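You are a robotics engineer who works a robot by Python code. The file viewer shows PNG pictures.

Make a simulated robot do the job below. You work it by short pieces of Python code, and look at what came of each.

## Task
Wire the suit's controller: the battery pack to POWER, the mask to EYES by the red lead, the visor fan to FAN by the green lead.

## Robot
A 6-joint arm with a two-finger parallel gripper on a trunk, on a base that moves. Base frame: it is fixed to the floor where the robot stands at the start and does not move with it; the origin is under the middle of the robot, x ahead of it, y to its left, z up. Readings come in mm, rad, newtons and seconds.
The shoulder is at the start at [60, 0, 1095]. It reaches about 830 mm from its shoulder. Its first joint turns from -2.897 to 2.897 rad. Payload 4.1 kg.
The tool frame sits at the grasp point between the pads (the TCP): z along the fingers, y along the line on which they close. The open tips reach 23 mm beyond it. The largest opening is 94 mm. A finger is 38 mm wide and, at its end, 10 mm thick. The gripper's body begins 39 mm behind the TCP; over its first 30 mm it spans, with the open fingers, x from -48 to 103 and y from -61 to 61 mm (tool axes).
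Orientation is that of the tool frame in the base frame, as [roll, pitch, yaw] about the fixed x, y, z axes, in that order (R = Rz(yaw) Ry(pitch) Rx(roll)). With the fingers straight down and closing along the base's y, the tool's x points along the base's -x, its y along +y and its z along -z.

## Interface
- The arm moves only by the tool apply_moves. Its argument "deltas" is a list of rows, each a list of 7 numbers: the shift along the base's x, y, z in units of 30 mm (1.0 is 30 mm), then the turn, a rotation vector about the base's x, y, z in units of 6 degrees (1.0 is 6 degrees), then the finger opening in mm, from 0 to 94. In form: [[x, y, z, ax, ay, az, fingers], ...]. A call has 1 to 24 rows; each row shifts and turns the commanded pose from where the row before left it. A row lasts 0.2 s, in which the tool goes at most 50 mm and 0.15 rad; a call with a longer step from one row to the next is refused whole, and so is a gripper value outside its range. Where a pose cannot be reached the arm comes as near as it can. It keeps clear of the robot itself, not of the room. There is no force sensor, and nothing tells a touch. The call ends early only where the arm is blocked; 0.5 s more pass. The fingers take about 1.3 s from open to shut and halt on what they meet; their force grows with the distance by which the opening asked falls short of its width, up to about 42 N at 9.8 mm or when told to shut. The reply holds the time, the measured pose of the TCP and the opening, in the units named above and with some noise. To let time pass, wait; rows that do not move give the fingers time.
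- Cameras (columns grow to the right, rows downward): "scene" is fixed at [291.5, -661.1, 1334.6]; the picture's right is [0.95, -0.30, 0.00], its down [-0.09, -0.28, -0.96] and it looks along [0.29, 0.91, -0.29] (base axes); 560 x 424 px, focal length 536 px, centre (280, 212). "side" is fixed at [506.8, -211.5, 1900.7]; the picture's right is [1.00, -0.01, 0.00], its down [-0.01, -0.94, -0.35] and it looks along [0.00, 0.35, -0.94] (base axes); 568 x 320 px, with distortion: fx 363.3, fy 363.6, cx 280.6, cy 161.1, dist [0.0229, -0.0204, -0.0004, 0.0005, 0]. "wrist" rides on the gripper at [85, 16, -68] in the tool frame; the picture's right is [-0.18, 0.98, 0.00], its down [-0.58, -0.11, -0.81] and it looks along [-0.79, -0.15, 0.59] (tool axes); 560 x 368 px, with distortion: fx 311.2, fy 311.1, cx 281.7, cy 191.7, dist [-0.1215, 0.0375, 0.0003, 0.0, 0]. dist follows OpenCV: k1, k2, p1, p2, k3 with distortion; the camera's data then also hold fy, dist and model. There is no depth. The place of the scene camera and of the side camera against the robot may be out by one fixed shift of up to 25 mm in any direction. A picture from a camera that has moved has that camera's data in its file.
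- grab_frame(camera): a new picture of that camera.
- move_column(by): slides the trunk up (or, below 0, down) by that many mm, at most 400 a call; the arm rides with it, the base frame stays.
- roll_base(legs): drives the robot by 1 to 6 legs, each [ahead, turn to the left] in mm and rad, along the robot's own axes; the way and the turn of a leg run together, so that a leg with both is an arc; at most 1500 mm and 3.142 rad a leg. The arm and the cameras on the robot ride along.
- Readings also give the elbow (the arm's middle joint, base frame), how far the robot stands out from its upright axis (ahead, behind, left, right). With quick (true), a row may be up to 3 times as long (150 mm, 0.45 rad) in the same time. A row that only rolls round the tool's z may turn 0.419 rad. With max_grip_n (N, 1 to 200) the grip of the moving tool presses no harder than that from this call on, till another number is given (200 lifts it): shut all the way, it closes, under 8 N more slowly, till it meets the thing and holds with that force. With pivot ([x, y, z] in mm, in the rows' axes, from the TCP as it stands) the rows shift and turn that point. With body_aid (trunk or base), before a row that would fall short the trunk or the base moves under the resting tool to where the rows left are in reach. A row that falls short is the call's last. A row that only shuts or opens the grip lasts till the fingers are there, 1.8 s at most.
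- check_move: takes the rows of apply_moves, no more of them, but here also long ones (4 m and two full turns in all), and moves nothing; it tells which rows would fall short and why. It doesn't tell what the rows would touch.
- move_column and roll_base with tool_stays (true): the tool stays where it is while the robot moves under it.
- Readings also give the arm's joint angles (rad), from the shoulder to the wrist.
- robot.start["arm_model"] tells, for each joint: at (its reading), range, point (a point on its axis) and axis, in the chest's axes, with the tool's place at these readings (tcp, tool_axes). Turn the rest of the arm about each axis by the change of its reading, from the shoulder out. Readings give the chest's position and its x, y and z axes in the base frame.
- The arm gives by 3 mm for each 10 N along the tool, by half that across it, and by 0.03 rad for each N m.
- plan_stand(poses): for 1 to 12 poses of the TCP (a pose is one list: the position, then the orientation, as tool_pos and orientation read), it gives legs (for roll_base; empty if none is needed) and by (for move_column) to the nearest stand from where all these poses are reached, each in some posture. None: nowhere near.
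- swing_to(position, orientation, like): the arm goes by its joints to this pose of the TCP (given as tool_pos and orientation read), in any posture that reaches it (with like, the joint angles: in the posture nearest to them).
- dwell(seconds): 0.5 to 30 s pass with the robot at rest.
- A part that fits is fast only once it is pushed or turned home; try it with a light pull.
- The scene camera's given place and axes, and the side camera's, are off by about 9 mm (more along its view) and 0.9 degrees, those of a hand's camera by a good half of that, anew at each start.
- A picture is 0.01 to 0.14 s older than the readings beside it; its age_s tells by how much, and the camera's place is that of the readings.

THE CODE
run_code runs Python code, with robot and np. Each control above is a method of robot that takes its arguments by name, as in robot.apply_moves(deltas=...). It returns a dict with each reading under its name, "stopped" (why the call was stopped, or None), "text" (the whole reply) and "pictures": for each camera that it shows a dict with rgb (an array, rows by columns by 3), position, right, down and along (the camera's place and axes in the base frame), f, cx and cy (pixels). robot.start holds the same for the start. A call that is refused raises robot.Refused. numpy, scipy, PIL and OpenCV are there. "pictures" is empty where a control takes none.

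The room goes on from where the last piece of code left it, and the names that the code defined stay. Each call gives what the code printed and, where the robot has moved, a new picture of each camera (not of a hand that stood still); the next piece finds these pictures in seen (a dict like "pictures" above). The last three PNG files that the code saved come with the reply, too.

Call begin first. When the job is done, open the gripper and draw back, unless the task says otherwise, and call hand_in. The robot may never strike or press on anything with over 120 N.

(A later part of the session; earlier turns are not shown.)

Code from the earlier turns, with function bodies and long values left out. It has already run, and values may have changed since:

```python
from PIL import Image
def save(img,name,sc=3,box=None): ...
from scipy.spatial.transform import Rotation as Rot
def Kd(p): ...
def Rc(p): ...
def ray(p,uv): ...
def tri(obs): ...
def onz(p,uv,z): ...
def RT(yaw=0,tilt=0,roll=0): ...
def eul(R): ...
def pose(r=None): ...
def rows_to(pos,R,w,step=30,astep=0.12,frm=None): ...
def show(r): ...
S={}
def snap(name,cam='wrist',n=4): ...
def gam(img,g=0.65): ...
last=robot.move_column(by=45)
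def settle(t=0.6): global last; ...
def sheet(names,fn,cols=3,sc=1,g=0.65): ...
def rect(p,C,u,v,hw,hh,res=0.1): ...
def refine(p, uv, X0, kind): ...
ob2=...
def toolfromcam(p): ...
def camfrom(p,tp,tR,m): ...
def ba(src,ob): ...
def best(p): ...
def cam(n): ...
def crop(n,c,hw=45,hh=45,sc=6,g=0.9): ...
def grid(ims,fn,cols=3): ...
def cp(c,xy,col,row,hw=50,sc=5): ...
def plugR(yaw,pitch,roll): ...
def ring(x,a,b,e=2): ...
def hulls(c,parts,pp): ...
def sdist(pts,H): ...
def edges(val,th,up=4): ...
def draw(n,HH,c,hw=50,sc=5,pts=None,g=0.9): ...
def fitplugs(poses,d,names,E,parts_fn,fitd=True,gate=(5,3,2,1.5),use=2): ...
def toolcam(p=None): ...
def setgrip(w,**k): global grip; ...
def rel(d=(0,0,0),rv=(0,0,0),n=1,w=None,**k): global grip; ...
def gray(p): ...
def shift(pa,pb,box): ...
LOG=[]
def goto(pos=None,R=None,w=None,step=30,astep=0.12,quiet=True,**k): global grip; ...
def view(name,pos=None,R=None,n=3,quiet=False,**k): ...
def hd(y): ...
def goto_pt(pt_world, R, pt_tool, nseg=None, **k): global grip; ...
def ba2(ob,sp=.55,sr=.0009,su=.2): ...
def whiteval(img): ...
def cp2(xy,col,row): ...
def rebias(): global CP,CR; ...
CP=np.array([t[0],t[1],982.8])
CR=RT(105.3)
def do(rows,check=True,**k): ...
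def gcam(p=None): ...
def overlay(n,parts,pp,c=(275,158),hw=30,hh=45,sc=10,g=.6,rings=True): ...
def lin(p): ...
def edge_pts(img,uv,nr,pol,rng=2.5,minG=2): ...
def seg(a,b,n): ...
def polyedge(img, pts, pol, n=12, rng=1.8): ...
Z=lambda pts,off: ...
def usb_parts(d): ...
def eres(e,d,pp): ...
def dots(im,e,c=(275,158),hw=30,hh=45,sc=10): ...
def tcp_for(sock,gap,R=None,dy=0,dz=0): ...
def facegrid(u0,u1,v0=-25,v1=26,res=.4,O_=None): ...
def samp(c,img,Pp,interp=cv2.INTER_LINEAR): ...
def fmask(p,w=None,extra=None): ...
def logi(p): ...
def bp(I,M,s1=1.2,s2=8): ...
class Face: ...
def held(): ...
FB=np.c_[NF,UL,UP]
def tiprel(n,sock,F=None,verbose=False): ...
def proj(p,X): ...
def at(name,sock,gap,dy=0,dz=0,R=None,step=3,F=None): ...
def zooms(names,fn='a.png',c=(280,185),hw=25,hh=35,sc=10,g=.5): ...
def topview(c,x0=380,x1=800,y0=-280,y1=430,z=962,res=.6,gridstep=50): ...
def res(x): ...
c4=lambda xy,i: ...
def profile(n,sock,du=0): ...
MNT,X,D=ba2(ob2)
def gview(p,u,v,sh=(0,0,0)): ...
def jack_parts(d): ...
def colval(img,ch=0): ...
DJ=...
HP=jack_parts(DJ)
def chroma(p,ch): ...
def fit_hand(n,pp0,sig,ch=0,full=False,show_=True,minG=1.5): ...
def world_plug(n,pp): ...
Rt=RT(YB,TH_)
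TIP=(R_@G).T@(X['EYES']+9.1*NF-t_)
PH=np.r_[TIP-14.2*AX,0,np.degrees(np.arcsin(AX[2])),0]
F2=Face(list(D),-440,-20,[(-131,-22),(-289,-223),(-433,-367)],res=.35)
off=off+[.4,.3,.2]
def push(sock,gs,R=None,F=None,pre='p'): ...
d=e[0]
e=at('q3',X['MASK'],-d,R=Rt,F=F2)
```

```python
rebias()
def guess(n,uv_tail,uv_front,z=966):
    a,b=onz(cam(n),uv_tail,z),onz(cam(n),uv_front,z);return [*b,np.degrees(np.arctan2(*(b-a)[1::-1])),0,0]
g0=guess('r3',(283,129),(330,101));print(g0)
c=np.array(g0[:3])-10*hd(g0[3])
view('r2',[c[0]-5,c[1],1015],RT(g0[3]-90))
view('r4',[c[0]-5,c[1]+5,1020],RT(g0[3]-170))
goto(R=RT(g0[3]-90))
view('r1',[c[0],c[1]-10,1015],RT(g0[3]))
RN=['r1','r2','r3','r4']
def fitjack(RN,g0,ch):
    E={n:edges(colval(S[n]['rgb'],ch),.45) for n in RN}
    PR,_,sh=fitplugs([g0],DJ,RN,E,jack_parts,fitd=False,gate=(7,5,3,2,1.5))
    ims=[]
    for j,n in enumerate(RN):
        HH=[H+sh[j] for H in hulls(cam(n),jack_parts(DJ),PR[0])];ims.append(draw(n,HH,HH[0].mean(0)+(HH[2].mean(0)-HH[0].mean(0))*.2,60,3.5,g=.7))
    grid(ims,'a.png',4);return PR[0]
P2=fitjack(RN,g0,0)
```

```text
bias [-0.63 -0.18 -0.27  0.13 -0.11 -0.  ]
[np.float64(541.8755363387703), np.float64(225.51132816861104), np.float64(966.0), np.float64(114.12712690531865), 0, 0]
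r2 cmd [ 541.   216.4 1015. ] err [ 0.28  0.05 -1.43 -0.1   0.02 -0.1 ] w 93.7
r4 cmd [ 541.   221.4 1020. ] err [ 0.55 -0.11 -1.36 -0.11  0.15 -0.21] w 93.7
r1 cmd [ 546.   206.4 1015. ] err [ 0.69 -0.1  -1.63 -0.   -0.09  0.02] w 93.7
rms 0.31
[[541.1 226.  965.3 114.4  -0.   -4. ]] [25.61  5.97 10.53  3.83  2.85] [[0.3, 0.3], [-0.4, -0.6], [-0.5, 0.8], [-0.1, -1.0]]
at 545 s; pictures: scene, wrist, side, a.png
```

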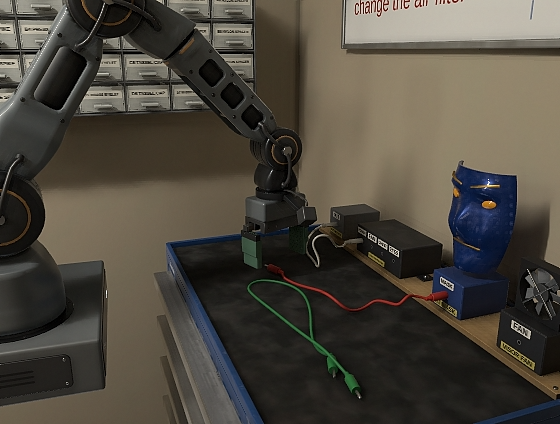

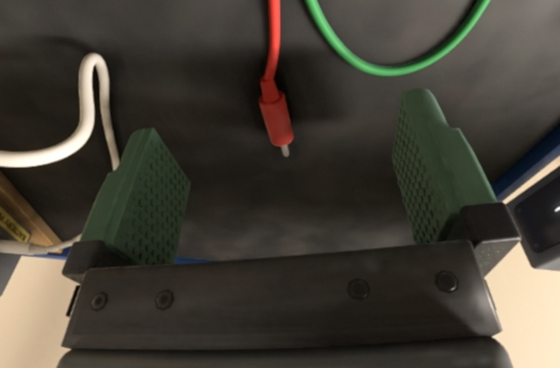

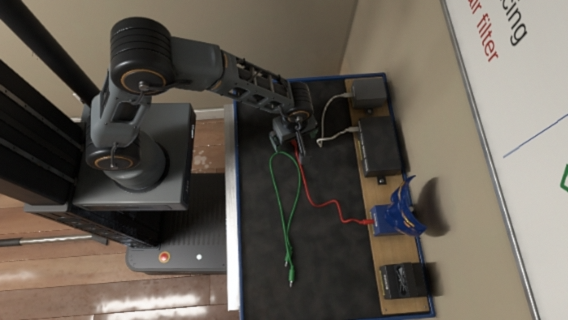

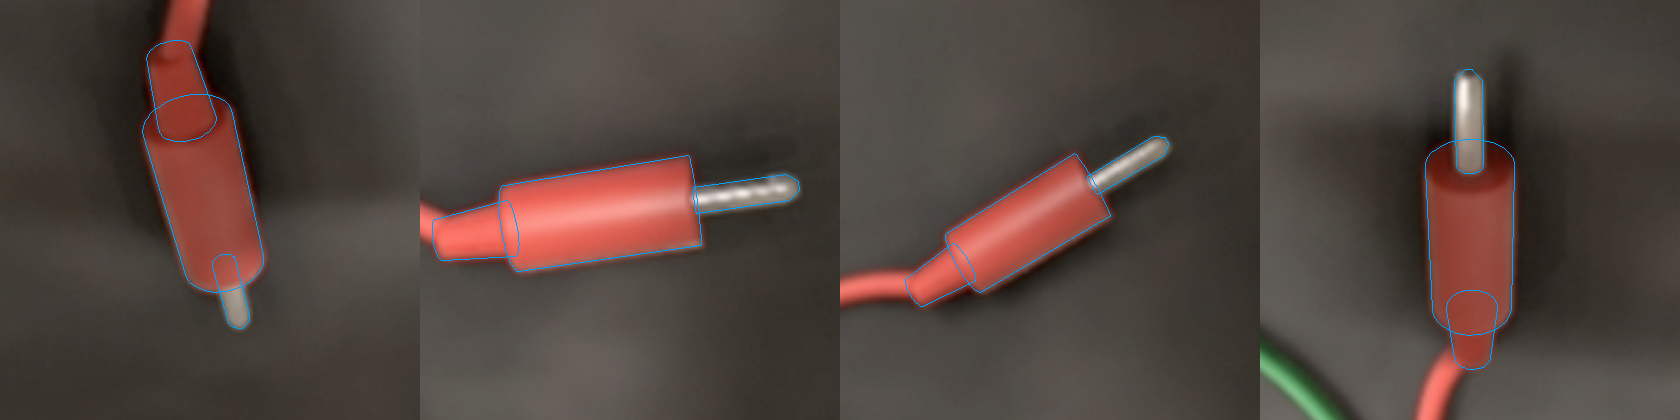

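```python
rebias()
def grip_jack(P,ch,fx=23.5,wopen=22):
    global PH,TIP
    Rg=RT(P[3],P[4]);t=np.array(P[:3])-Rg@[-fx,0,17];t[2]=983.2+19*abs(np.sin(np.radians(P[4])))
    goto([t[0],t[1],1005],Rg);setgrip(wopen,max_grip_n=15);settle(.5);print(last['width'])
    view('a0',t,step=5,n=6)
    setgrip(0,max_grip_n=15);view('a1')
    view('a2',CP+[0,0,8],step=3)
    setgrip(0,max_grip_n=30);view('a3',CP+[0,0,10],step=4,n=6)
    q0,_,im0=fit_hand('a0',[fx-1,0,-17.1,0,0,0],[2,2,.1,3,.5],ch)
    return q0,im0
q0,im0=grip_jack(P2,0)
q3,tp3,im3=fit_hand('a3',[q0[0],-.05,-17.0,0,0,0],[.1,.1,1,.2,1.5])
grid([im0,im3],'a.png',2)
```

```text
bias [ 0.5  -0.05 -1.48 -0.07  0.03 -0.1 ]
22.2
a0 cmd [550.8 204.6 983.2] err [ 0.18 -0.23  0.38 -0.07 -0.09  0.14] w 22.2
a1 cmd [550.8 204.6 983.2] err [ 0.24 -0.04  0.26 -0.07 -0.1   0.14] w 11.1
a2 cmd [550.8 204.6 991.2] err [-0.04 -0.77  0.31 -0.1  -0.13  0.13] w 11.1
a3 cmd [ 550.8  204.6 1001.2] err [-0.37  0.06  0.18 -0.06 -0.11  0.2 ] w 11.0
a0 [ 23.    -0.38 -17.08  -0.39  -1.32   0.  ] tip [ 36.99  -0.47 -17.4 ] 88 19
a3 [ 23.01   0.   -17.35  -0.21  -1.14   0.  ] tip [ 37.01  -0.05 -17.62] 6 10
at 558 s; pictures: scene, wrist, side, a.png
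```

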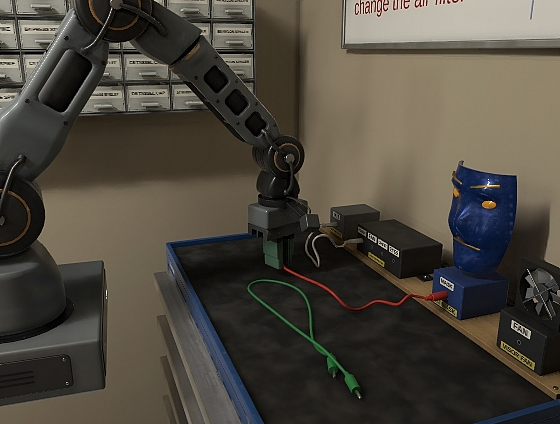

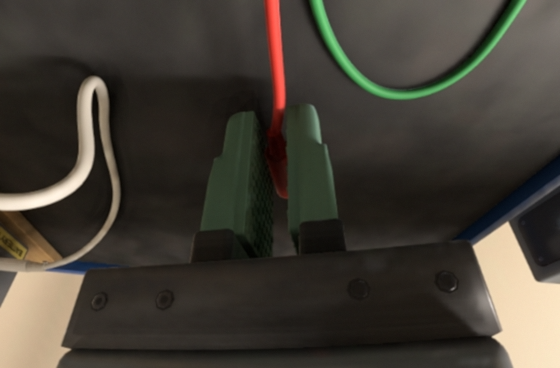

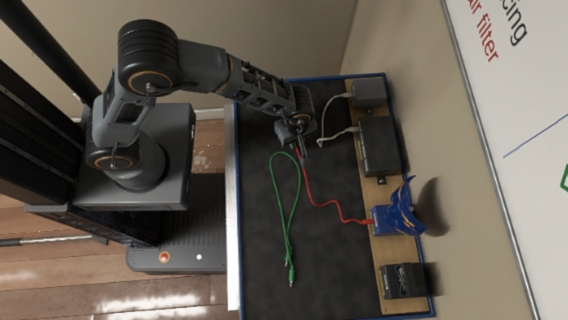

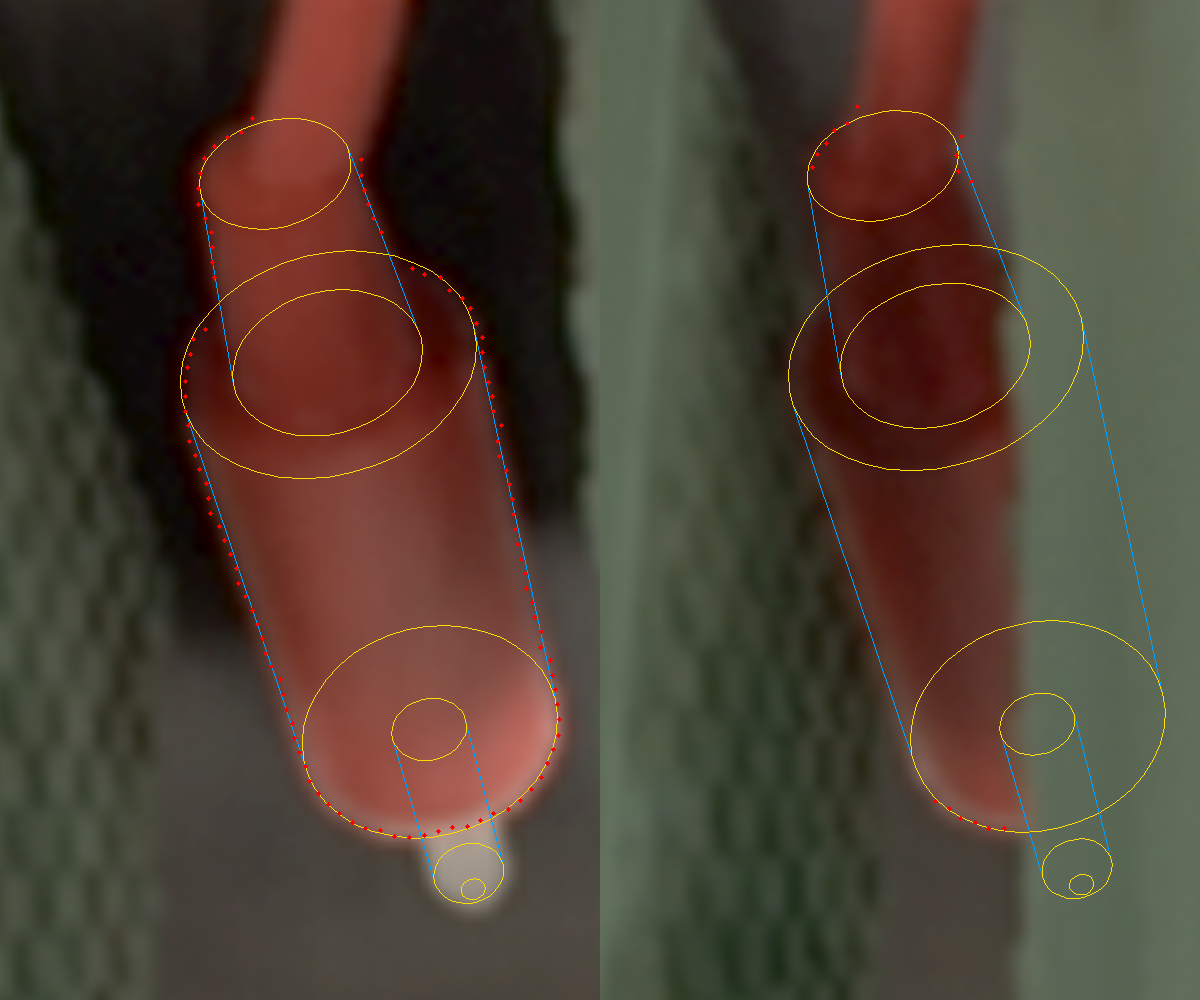

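```python
PH=q3;TIP=np.array([37.3,0,-17.55]);off=np.array([1,0,0.])
goto([570,190,1040],RT(100),step=12)
goto([635,150,1045],RT(55),step=12)
goto([675,122,1030],RT(8),step=12)
e=at('i0',X['EYES'],10,step=8)
off=off-(e-[-10,0,0]);print(off)
e=at('i1',X['EYES'],2)
grid([overlay(n,HP,PH,c=(275,165),hh=50) for n in('i0','i1')],'a.png',2)
```

```text
i0 tip-sock [-9.26 -0.4   0.23] true-cmd [-0.19 -0.31  0.38] ypr [ 0.02  0.24 -0.33] ncc 0.87 w 11.0
[ 0.26323546  0.39744332 -0.23051127]
i1 tip-sock [-1.83  0.95 -0.19] true-cmd [-0.03  0.63  0.18] ypr [ 0.03  0.22 -0.33] ncc 0.88 w 11.0
at 566 s; pictures: scene, wrist, side, a.png
```

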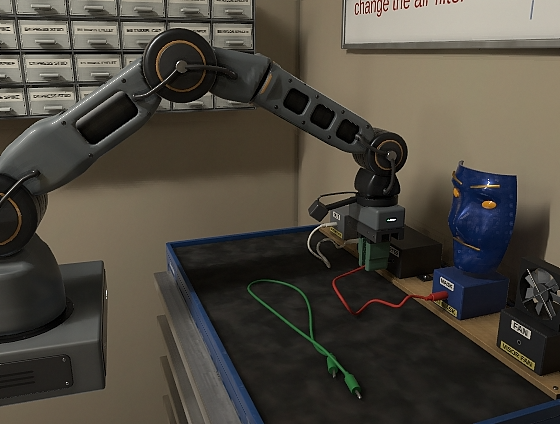

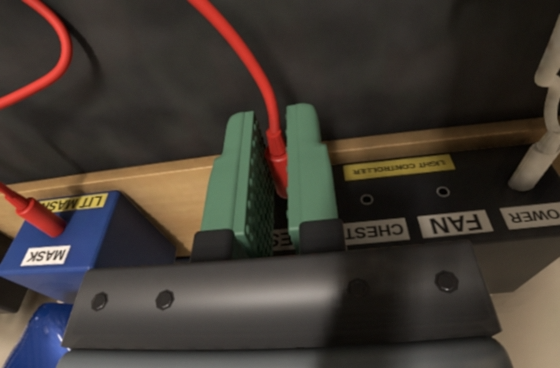

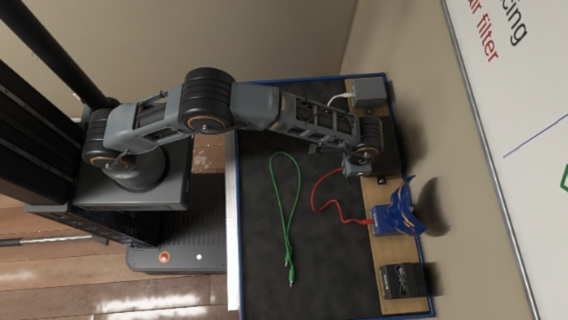

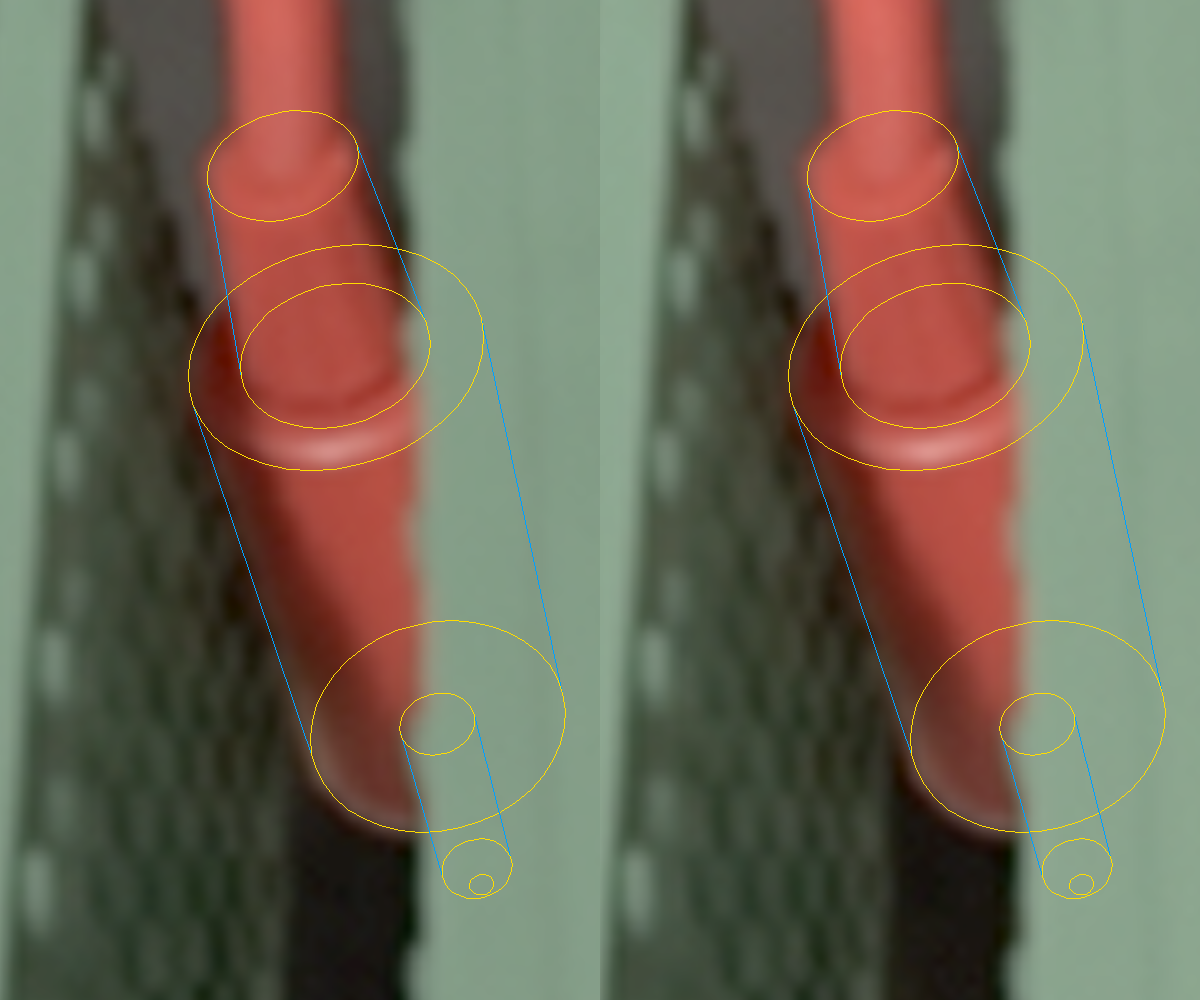

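```python
TIP=np.array([37.3,0,-17.3]);off=np.array([.2,-.15,-.3])
e=at('i1',X['EYES'],1)
off=off-np.array([0,e[1],e[2]])*.5
e=push(X['EYES'],(-1.5,-4,-7,-10,-13,-15,-17,-19))
```

```text
i1 tip-sock [-0.98  0.6  -0.01] true-cmd [-0.13  0.87  0.41] ypr [-0.02  0.19 -0.33] ncc 0.88 w 11.0
p0 tip-sock [ 1.92 -0.19 -0.06] true-cmd [0.26 0.26 0.33] ypr [ 0.14  0.15 -0.29] ncc 0.89 w 11.0
p1 tip-sock [3.62 0.05 0.31] true-cmd [-0.5   0.54  0.78] ypr [ 0.08  0.27 -0.3 ] ncc 0.89 w 11.0
p2 tip-sock [5.86 0.07 0.35] true-cmd [-1.23  0.6   0.87] ypr [ 0.03  0.36 -0.33] ncc 0.89 w 11.0
p3 tip-sock [8.32 0.07 0.33] true-cmd [-1.75  0.49  0.89] ypr [ 0.17  0.42 -0.27] ncc 0.9 w 11.0
p4 tip-sock [9.89 0.06 0.35] true-cmd [-3.16  0.48  0.97] ypr [ 0.16  0.51 -0.27] ncc 0.9 w 11.0
p5 tip-sock [12.15  0.07  0.31] true-cmd [-2.87  0.42  0.97] ypr [ 0.25  0.57 -0.21] ncc 0.91 w 11.0
p6 tip-sock [13.98  0.05  0.35] true-cmd [-3.1   0.47  0.9 ] ypr [ 0.16  0.4  -0.24] ncc 0.91 w 11.0
p7 tip-sock [14.1   0.1   0.21] true-cmd [-4.87  0.49  1.  ] ypr [ 0.18  0.77 -0.2 ] ncc 0.91 w 11.0
at 575 s; pictures: scene, wrist, side
```

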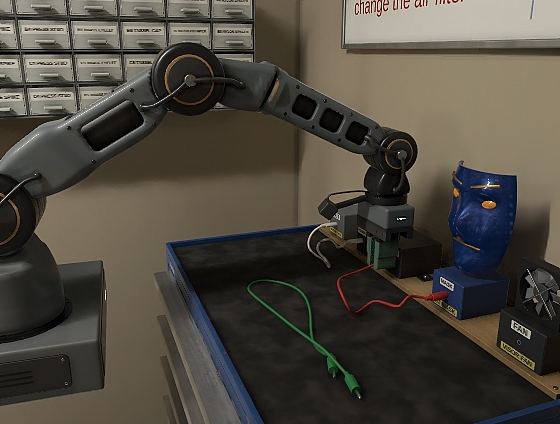

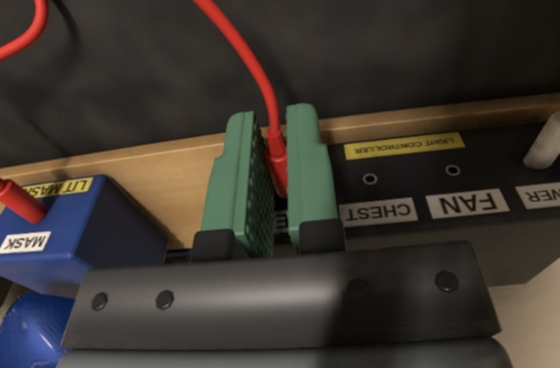

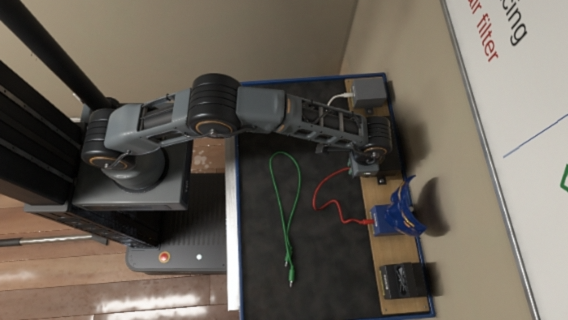

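```python
off=off+[0,.2,.4]
e=at('q1',X['EYES'],-20);d=e[0]
e=at('q2',X['EYES'],-d+1.6);e=at('q3',X['EYES'],-d)
LOG.clear()
setgrip(26);view('rel3');goto(CP+[-3,0,35],step=10)
goto([600,0,1080],RT(0),w=94)
view('g3',[545,-125,1040],RT(0,-20))
view('g2',[540,-135,1015],RT(0))
view('g1',[535,-130,1015],RT(-90))
goto(R=RT(0))
view('g4',[535,-150,1015],RT(85))
sheet(['g3','g2','g1','g4'],'a.png',2,1.5)
Image.fromarray(topview(cam('g3'),480,590,-200,-30,res=.15,gridstep=10,z=966)).save('b.png')
```

```text
q1 tip-sock [14.08  0.07  0.22] true-cmd [-5.84  0.28  0.71] ypr [ 0.15  0.92 -0.19] ncc 0.91 w 11.0
q2 tip-sock [14.06  0.1   0.33] true-cmd [1.4  0.33 0.26] ypr [ 0.16  0.06 -0.27] ncc 0.91 w 11.0
q3 tip-sock [14.06  0.09  0.34] true-cmd [-0.17  0.37  0.34] ypr [ 0.1   0.16 -0.3 ] ncc 0.91 w 11.0
rel3 cmd [ 710.8  119.8 1013. ] err [ 1.2   0.19  0.19 -0.29  0.14  0.13] w 25.8
g3 cmd [ 545. -125. 1040.] err [-0.56 -0.22 -0.54 -0.26 -0.22  0.17] w 94.0
g2 cmd [ 540. -135. 1015.] err [-1.21 -0.43  1.26 -0.34 -0.19  0.12] w 94.0
g1 cmd [ 535. -130. 1015.] err [-1.36 -0.1   0.43  0.12  0.16  0.1 ] w 94.0
g4 cmd [ 535. -150. 1015.] err [-0.18  0.8   1.07 -0.18 -0.21  0.23] w 94.0
at 596 s; pictures: scene, wrist, side, a.png, b.png
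```

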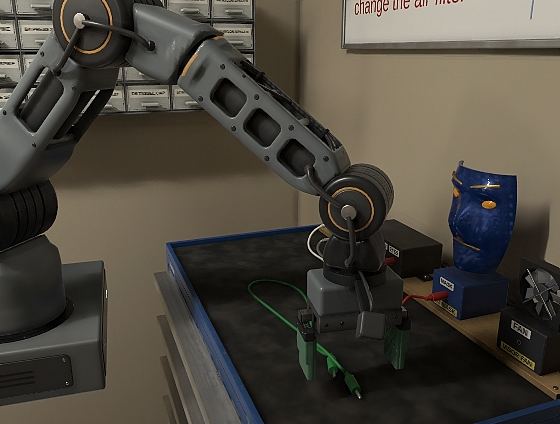

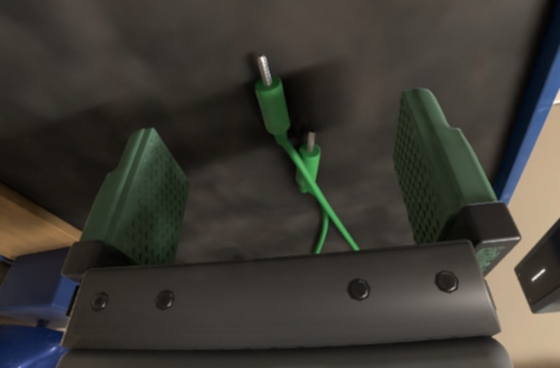

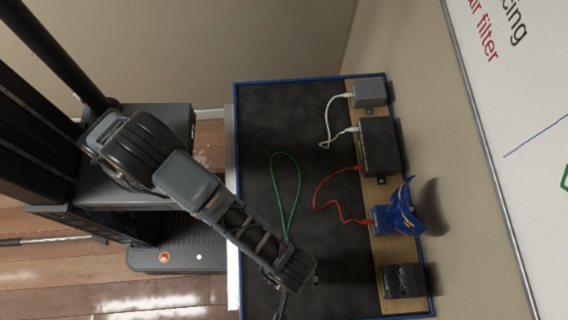

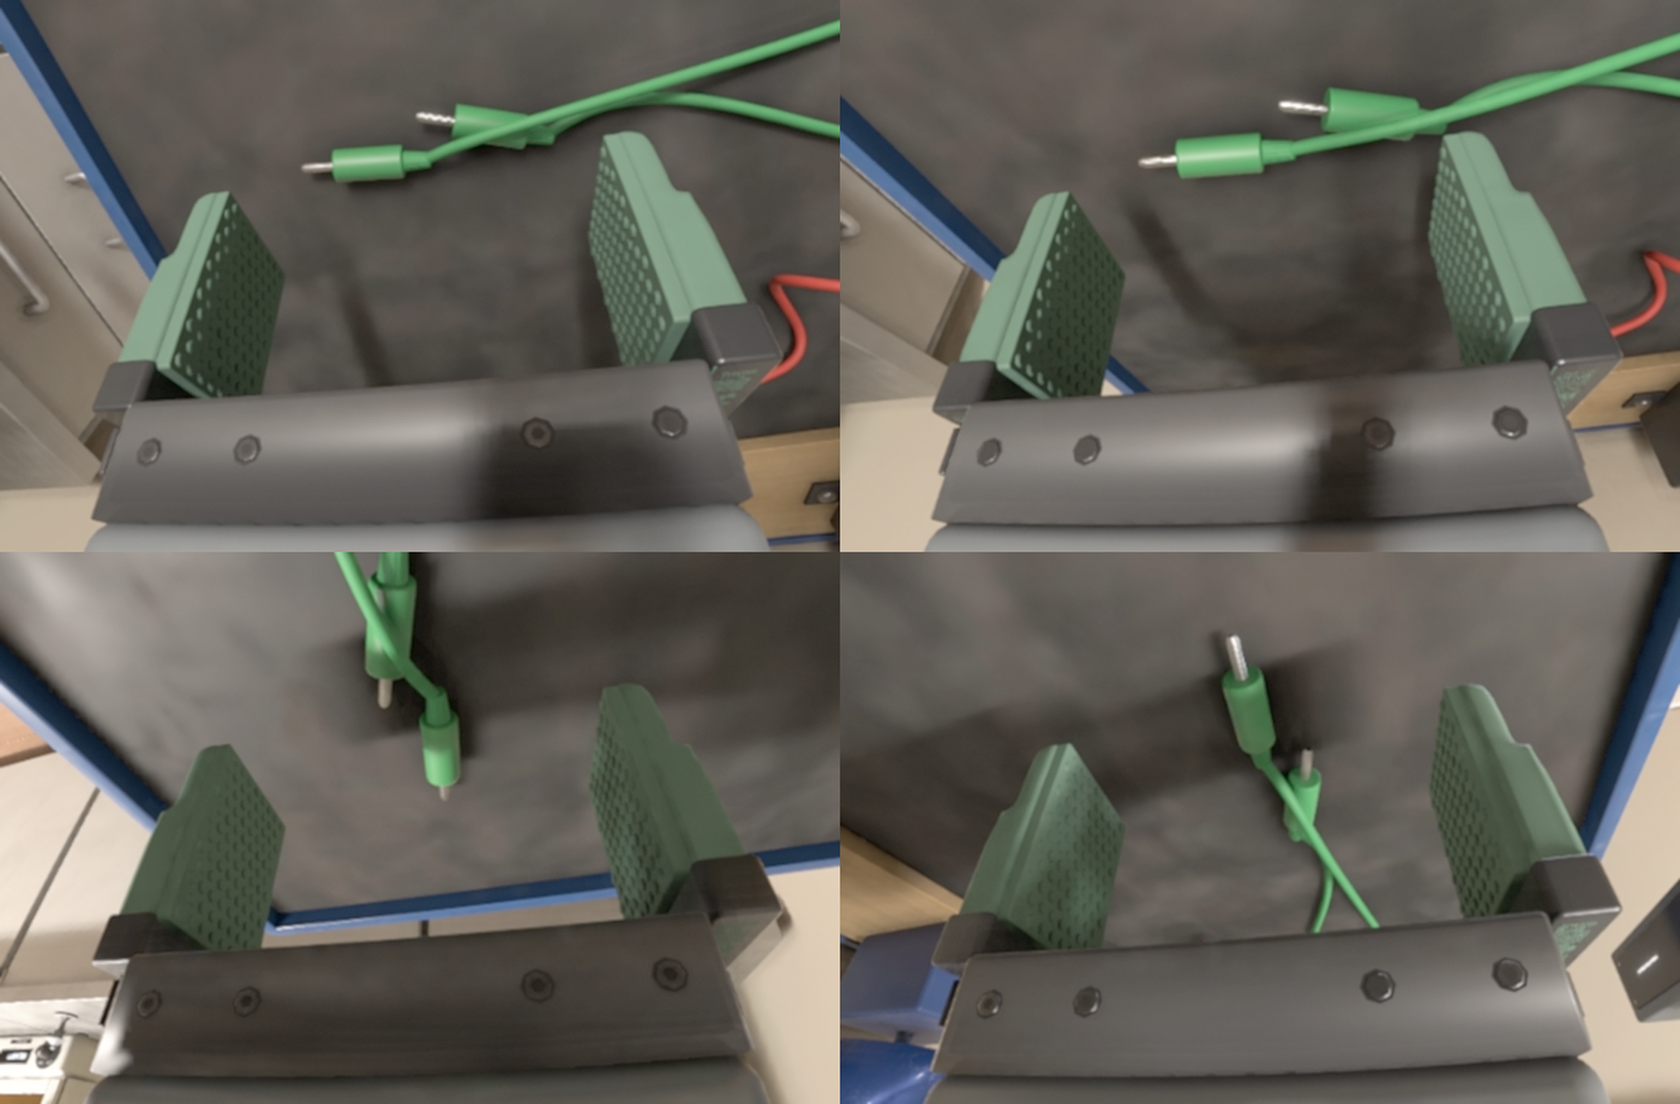

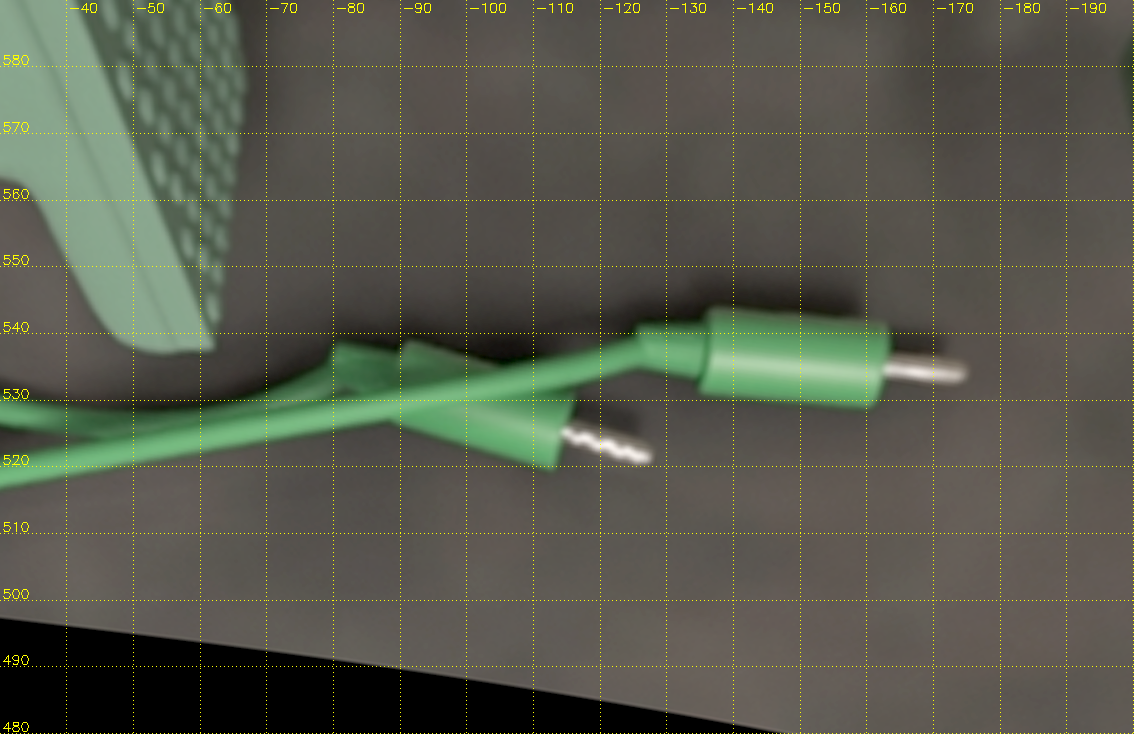

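```python
rebias()
h=-96;fr=np.array([535,-161.5,0]);t=fr+3*hd(h)
goto([t[0],t[1],1008],RT(h+180));setgrip(22,max_grip_n=15);settle(.5);print(last['width'])
view('a0',[t[0],t[1],984],step=6)
setgrip(0,max_grip_n=15);view('a1')
goto(CP+[0,8,30],step=8)
goto([470,-155,1012],RT(h+180+6),step=10)
goto([466,-163,984.3],step=6);view('a2')
setgrip(22);settle(.5);goto(CP+[0,0,30],step=10)
view('g4',[528,-115,1015],RT(75),w=94)
view('g3',[530,-105,1040],RT(-15,-20))
view('g2',[525,-105,1015],RT(-15))
view('g1',[528,-90,1015],RT(-105))
sheet(['g3','g2','g1','g4'],'c.png',2,1.2)
P1=fitjack(['g1','g2','g3','g4'],[525,-114.5,966,-105,0,0],1)
```

```text
bias [-0.42  0.05  0.48 -0.19 -0.06  0.15]
21.8
a0 cmd [ 534.7 -164.5  984. ] err [-0.68  0.79  0.33  0.23 -0.35 -0.16] w 21.8
a1 cmd [ 534.7 -164.5  984. ] err [-0.57  0.74  0.18  0.23 -0.36 -0.16] w 11.0
a2 cmd [ 466.  -163.   984.3] err [ 0.12  0.28  0.7   0.35 -0.2  -0.23] w 11.0
g4 cmd [ 528. -115. 1015.] err [ 0.27  1.22  0.06  0.08 -0.03 -0.01] w 93.9
g3 cmd [ 530. -105. 1040.] err [-0.12  0.21  0.83 -0.22 -0.32 -0.05] w 93.9
g2 cmd [ 525. -105. 1015.] err [-1.34  1.28  0.48 -0.18 -0.21 -0.08] w 93.9
g1 cmd [ 528.  -90. 1015.] err [-0.3   1.27  0.18 -0.29  0.31 -0.16] w 93.9
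rms 0.55
[[ 529.4 -115.6  964.6 -107.2    0.1  -83.5]] [25.61  5.97 10.53  3.83  2.85] [[-12.6, 5.0], [1.8, -0.5], [0.3, 0.2], [0.3, 0.5]]
at 624 s; pictures: scene, wrist, side, c.png, a.png
```

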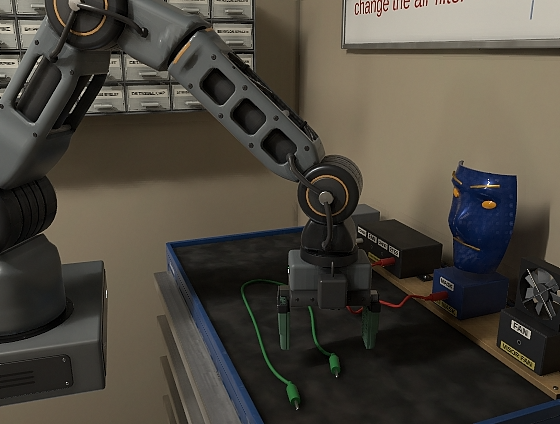

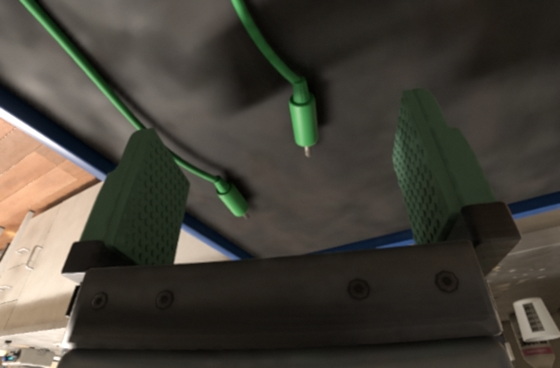

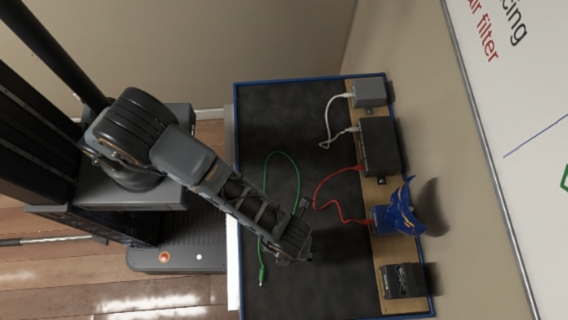

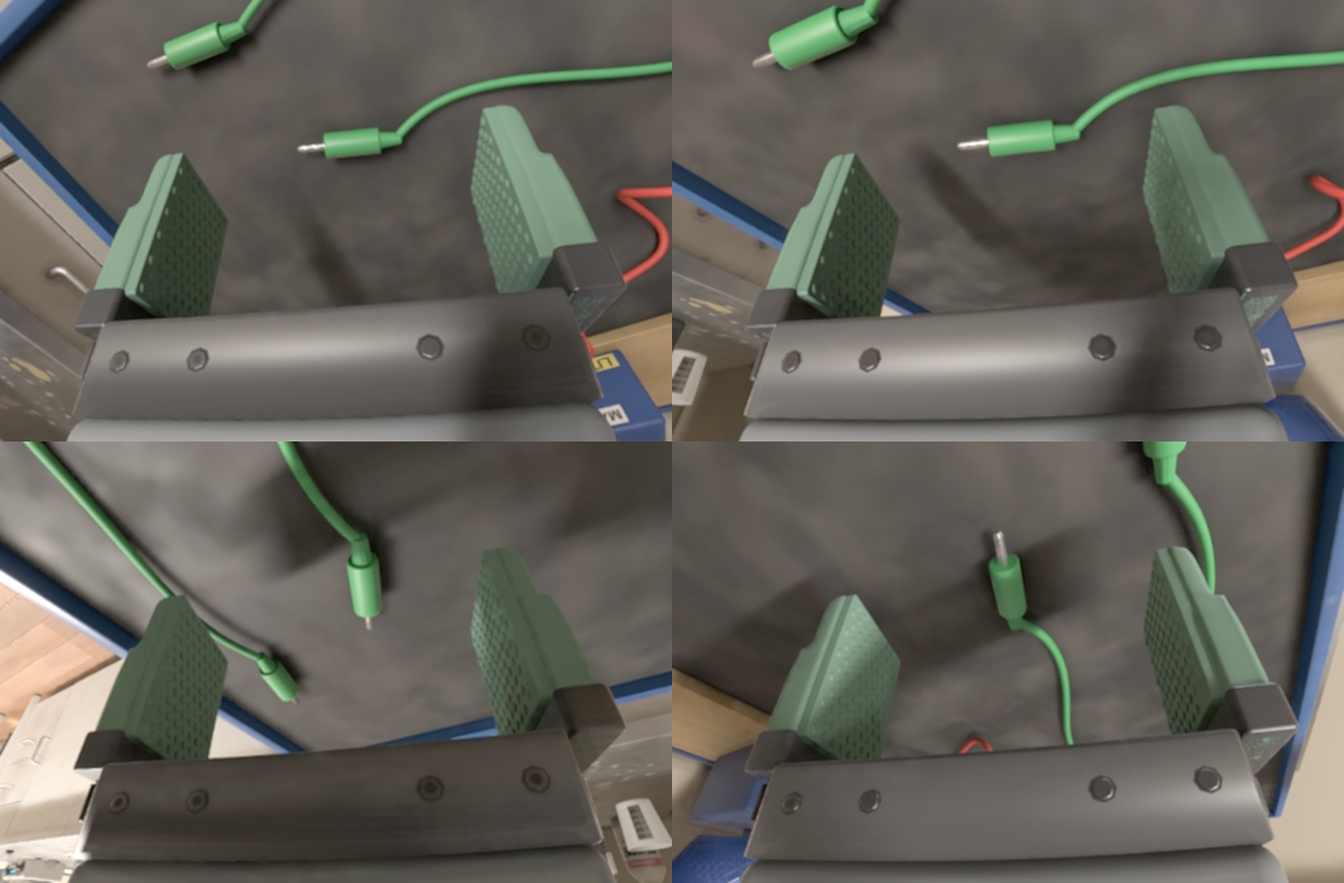

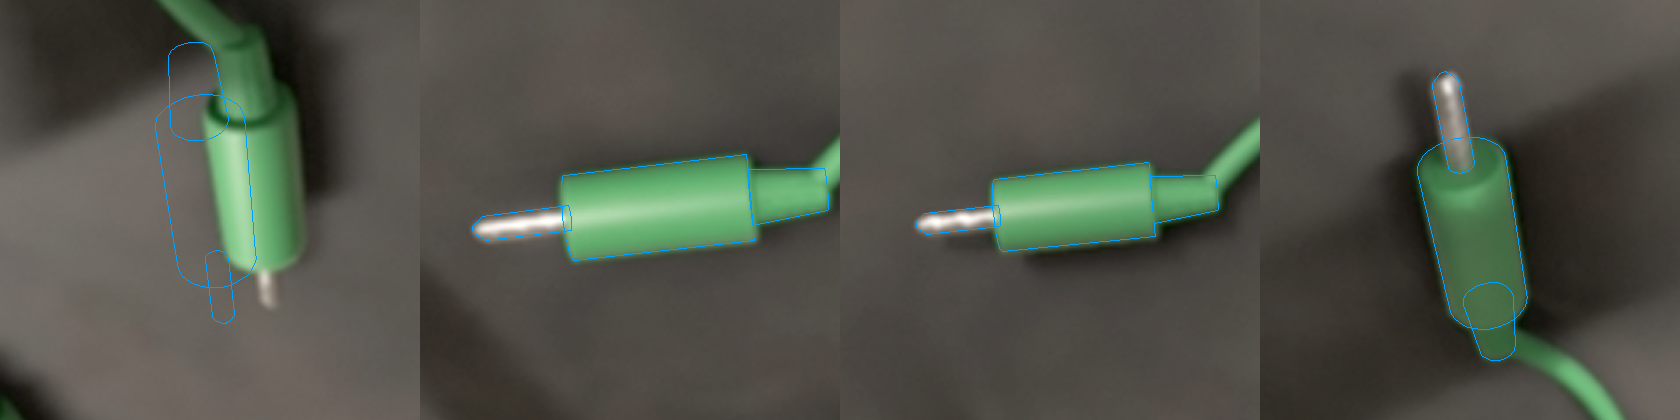

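```python
P1=fitjack(['g1','g2','g3','g4'],[*P1[:5],0],1)
for n,uv in {'n1':(263,169),'n2':(288,190),'n3':(334,203),'n4':(257,196),'n5':(282,155)}.items(): ob2['VFAN'][n]=refine(cam(n),uv,X['VFAN'],'jack')
for n in D: S[n].pop('fit',None)
MNT,X,D=ba2(ob2)
for n in D: 
    b=best(S[n]);S[n]['fit']=(b[0]+D[n][:3],Rot.from_rotvec(D[n][3:]).as_matrix()@b[1])
O=X['POWER'].copy();print({k:((v-O)@FB).round(2).tolist() for k,v in X.items()})
F1=Face([n for n in D if n[0]!='n'],-135,142,[(-131,19),(79,139)])
F3=Face([n for n in D if n[0] in 'mn'],-440,-215,[(-289,-223),(-433,-367)],res=.3)
save(np.clip(128+90*F3.T*F3.M,0,255).astype(np.uint8),'b.png',1.5)
rebias()
q0,im0=grip_jack(P1,1)
grid([im0,overlay('a3',HP,[q0[0],0,-17.2,0,0,0],c=(275,165),hh=50)],'a.png',2)
```

```text
rms 0.36
[[ 529.8 -115.6  965.1 -107.4    0.4    2.1]] [25.61  5.97 10.53  3.83  2.85] [[0.3, 0.4], [1.3, -1.7], [-0.1, -0.8], [1.1, -0.4]]
rms img 0.05027209574736757 fing 0.8885721923193817
mount [ 5.57  1.69 -0.65] [-0.08 -0.28 -0.27] +- [0.3  0.16 0.41] [0.04 0.09 0.05] fp [-0.18  0.6  -0.1 ]
POWER [726.19 233.48 995.74] [0.32 0.18 0.39]
FAN [728.85 195.49 995.67] [0.31 0.19 0.39]
CHEST [731.28 158.63 995.7 ] [0.31 0.2  0.39]
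EYES [733.77 121.64 995.71] [0.31 0.21 0.38]
OUT [718.81 342.22 995.75] [0.34 0.22 0.42]
MASK [743.43 -21.93 995.72] [0.36 0.21 0.38]
VFAN [ 753.09 -166.19  995.83] [0.51 0.26 0.41]
pose rms [0.32 0.43 0.33] [0.0003 0.0001 0.0002]
{'POWER': [0.0, 0.0, 0.0], 'FAN': [0.11, -38.09, -0.07], 'CHEST': [0.05, -75.03, -0.04], 'EYES': [0.06, -112.1, -0.03], 'OUT': [-0.06, 108.98, 0.01], 'MASK': [0.06, -255.99, -0.02], 'VFAN': [0.01, -400.58, 0.09]}
bias [-0.38  0.83  0.39  0.03 -0.17 -0.12]
21.9
a0 cmd [536.9 -93.  983.3] err [-1.6  -0.13  1.09 -0.15  0.49 -0.03] w 21.9
a1 cmd [536.9 -93.  983.3] err [-1.58 -0.23  0.98 -0.09  0.46 -0.03] w 10.8
a2 cmd [536.9 -93.  991.3] err [-0.14 -1.39  0.32 -0.19  0.45 -0.02] w 10.8
a3 cmd [ 536.9  -93.  1001.3] err [-0.35 -0.45  0.08 -0.17  0.51 -0.05] w 10.7
a0 [ 21.     0.79 -17.59  -0.07  -2.65   0.  ] tip [ 34.98   0.77 -18.24] 76 19
at 639 s; pictures: scene, wrist, side, b.png, a.png
```

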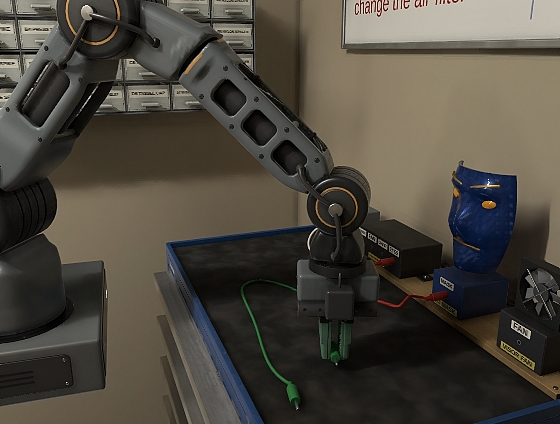

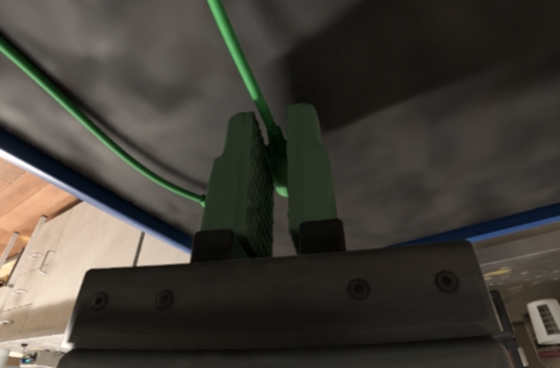

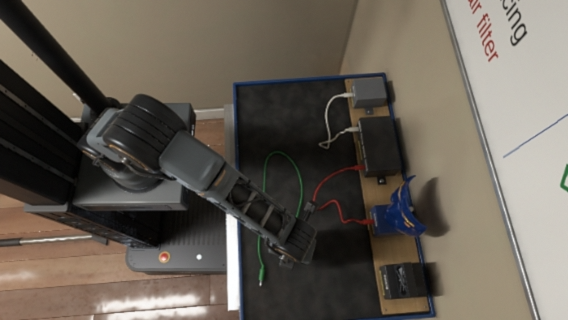

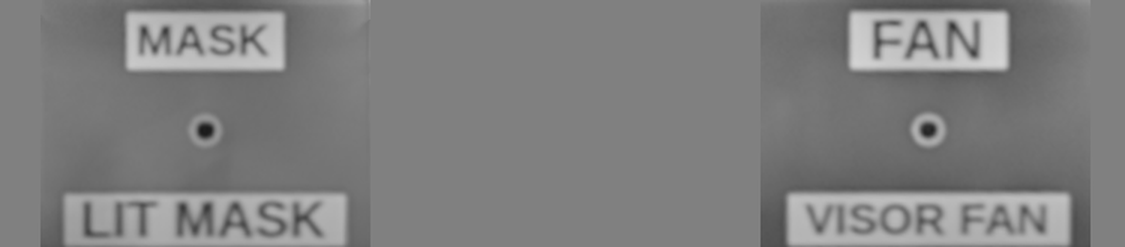

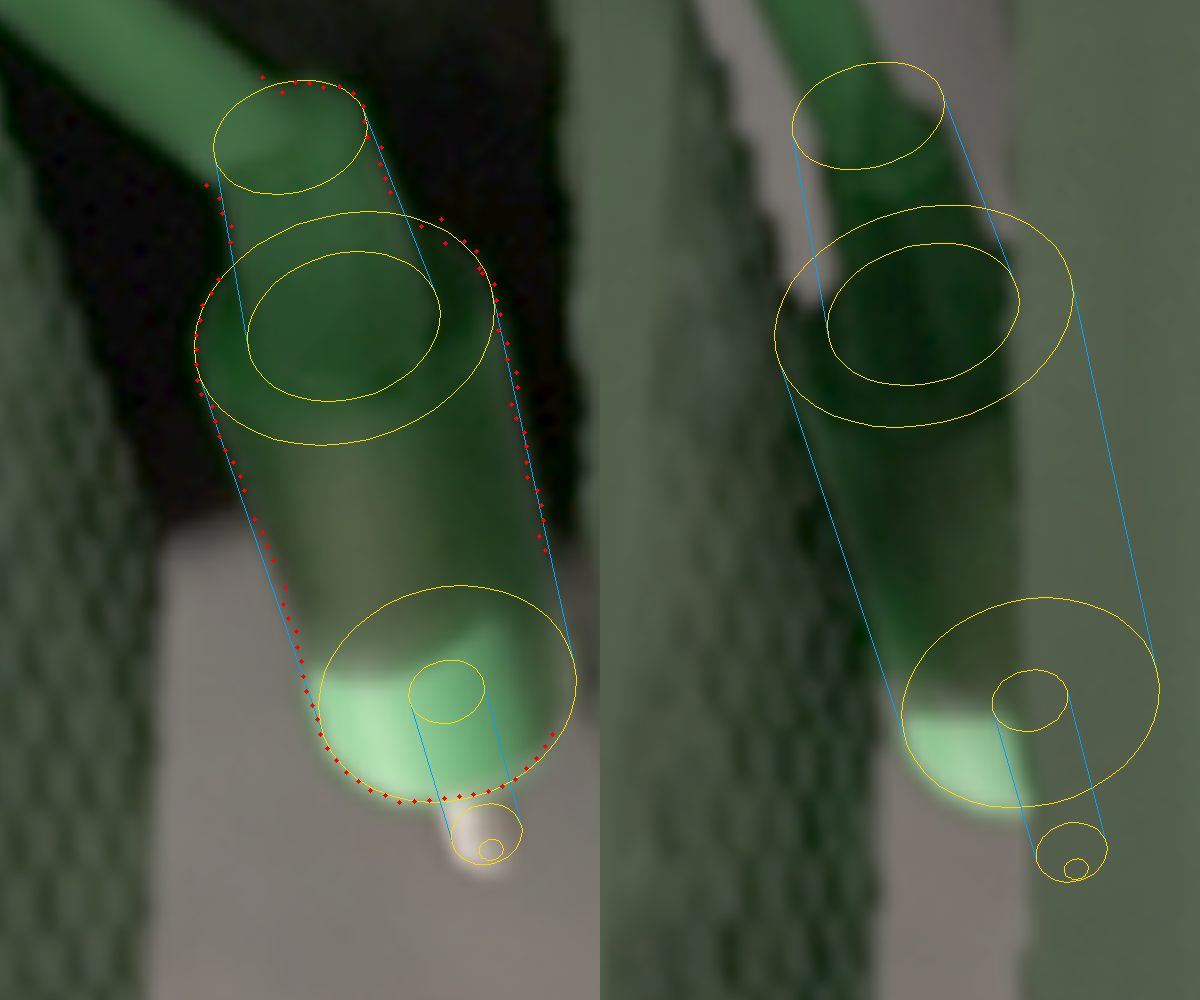

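```python
LOG.clear()
goto([570,-85,1002],RT(-70),step=10)
goto([575,-95,984.2],RT(-68),step=5);view('p0')
setgrip(22);view('p1');goto(CP+[0,0,28],step=10)
c=np.array([575,-95,0])+10*hd(-68)
view('g2',[c[0],c[1],1015],RT(22),w=70)
view('g3',[c[0],c[1],1040],RT(22,-20))
view('g1',[575,-95,1010],RT(-68))
f_=np.array([575,-95,965.3])+22*hd(-68)
P1=fitjack(['g1','g2','g3'],[*f_,-68,0,0],1)
Image.fromarray(topview(cam('g3'),520,630,-160,-20,res=.2,gridstep=10,z=966)).save('b.png')
```

```text
p0 cmd [575.  -95.  984.2] err [-0.3  -0.31 -0.4  -0.26  0.28 -0.16] w 10.7
p1 cmd [575.  -95.  984.2] err [-0.3  -0.31 -0.5  -0.26  0.28 -0.16] w 21.7
g2 cmd [ 578.7 -104.3 1015. ] err [-1.4  -0.56  0.54 -0.19 -0.33  0.07] w 69.9
g3 cmd [ 578.7 -104.3 1040. ] err [ 0.03 -0.82  0.33 -0.29 -0.53  0.18] w 69.9
g1 cmd [ 575.  -95. 1010.] err [ 0.72 -0.52 -0.63 -0.4   0.12  0.11] w 69.9
rms 0.38
[[ 584.  -118.5  964.7  -73.3   -0.3   36.3]] [25.61  5.97 10.53  3.83  2.85] [[0.9, 0.2], [1.2, -0.7], [-0.4, -1.4]]
at 653 s; pictures: scene, wrist, side, a.png, b.png
```

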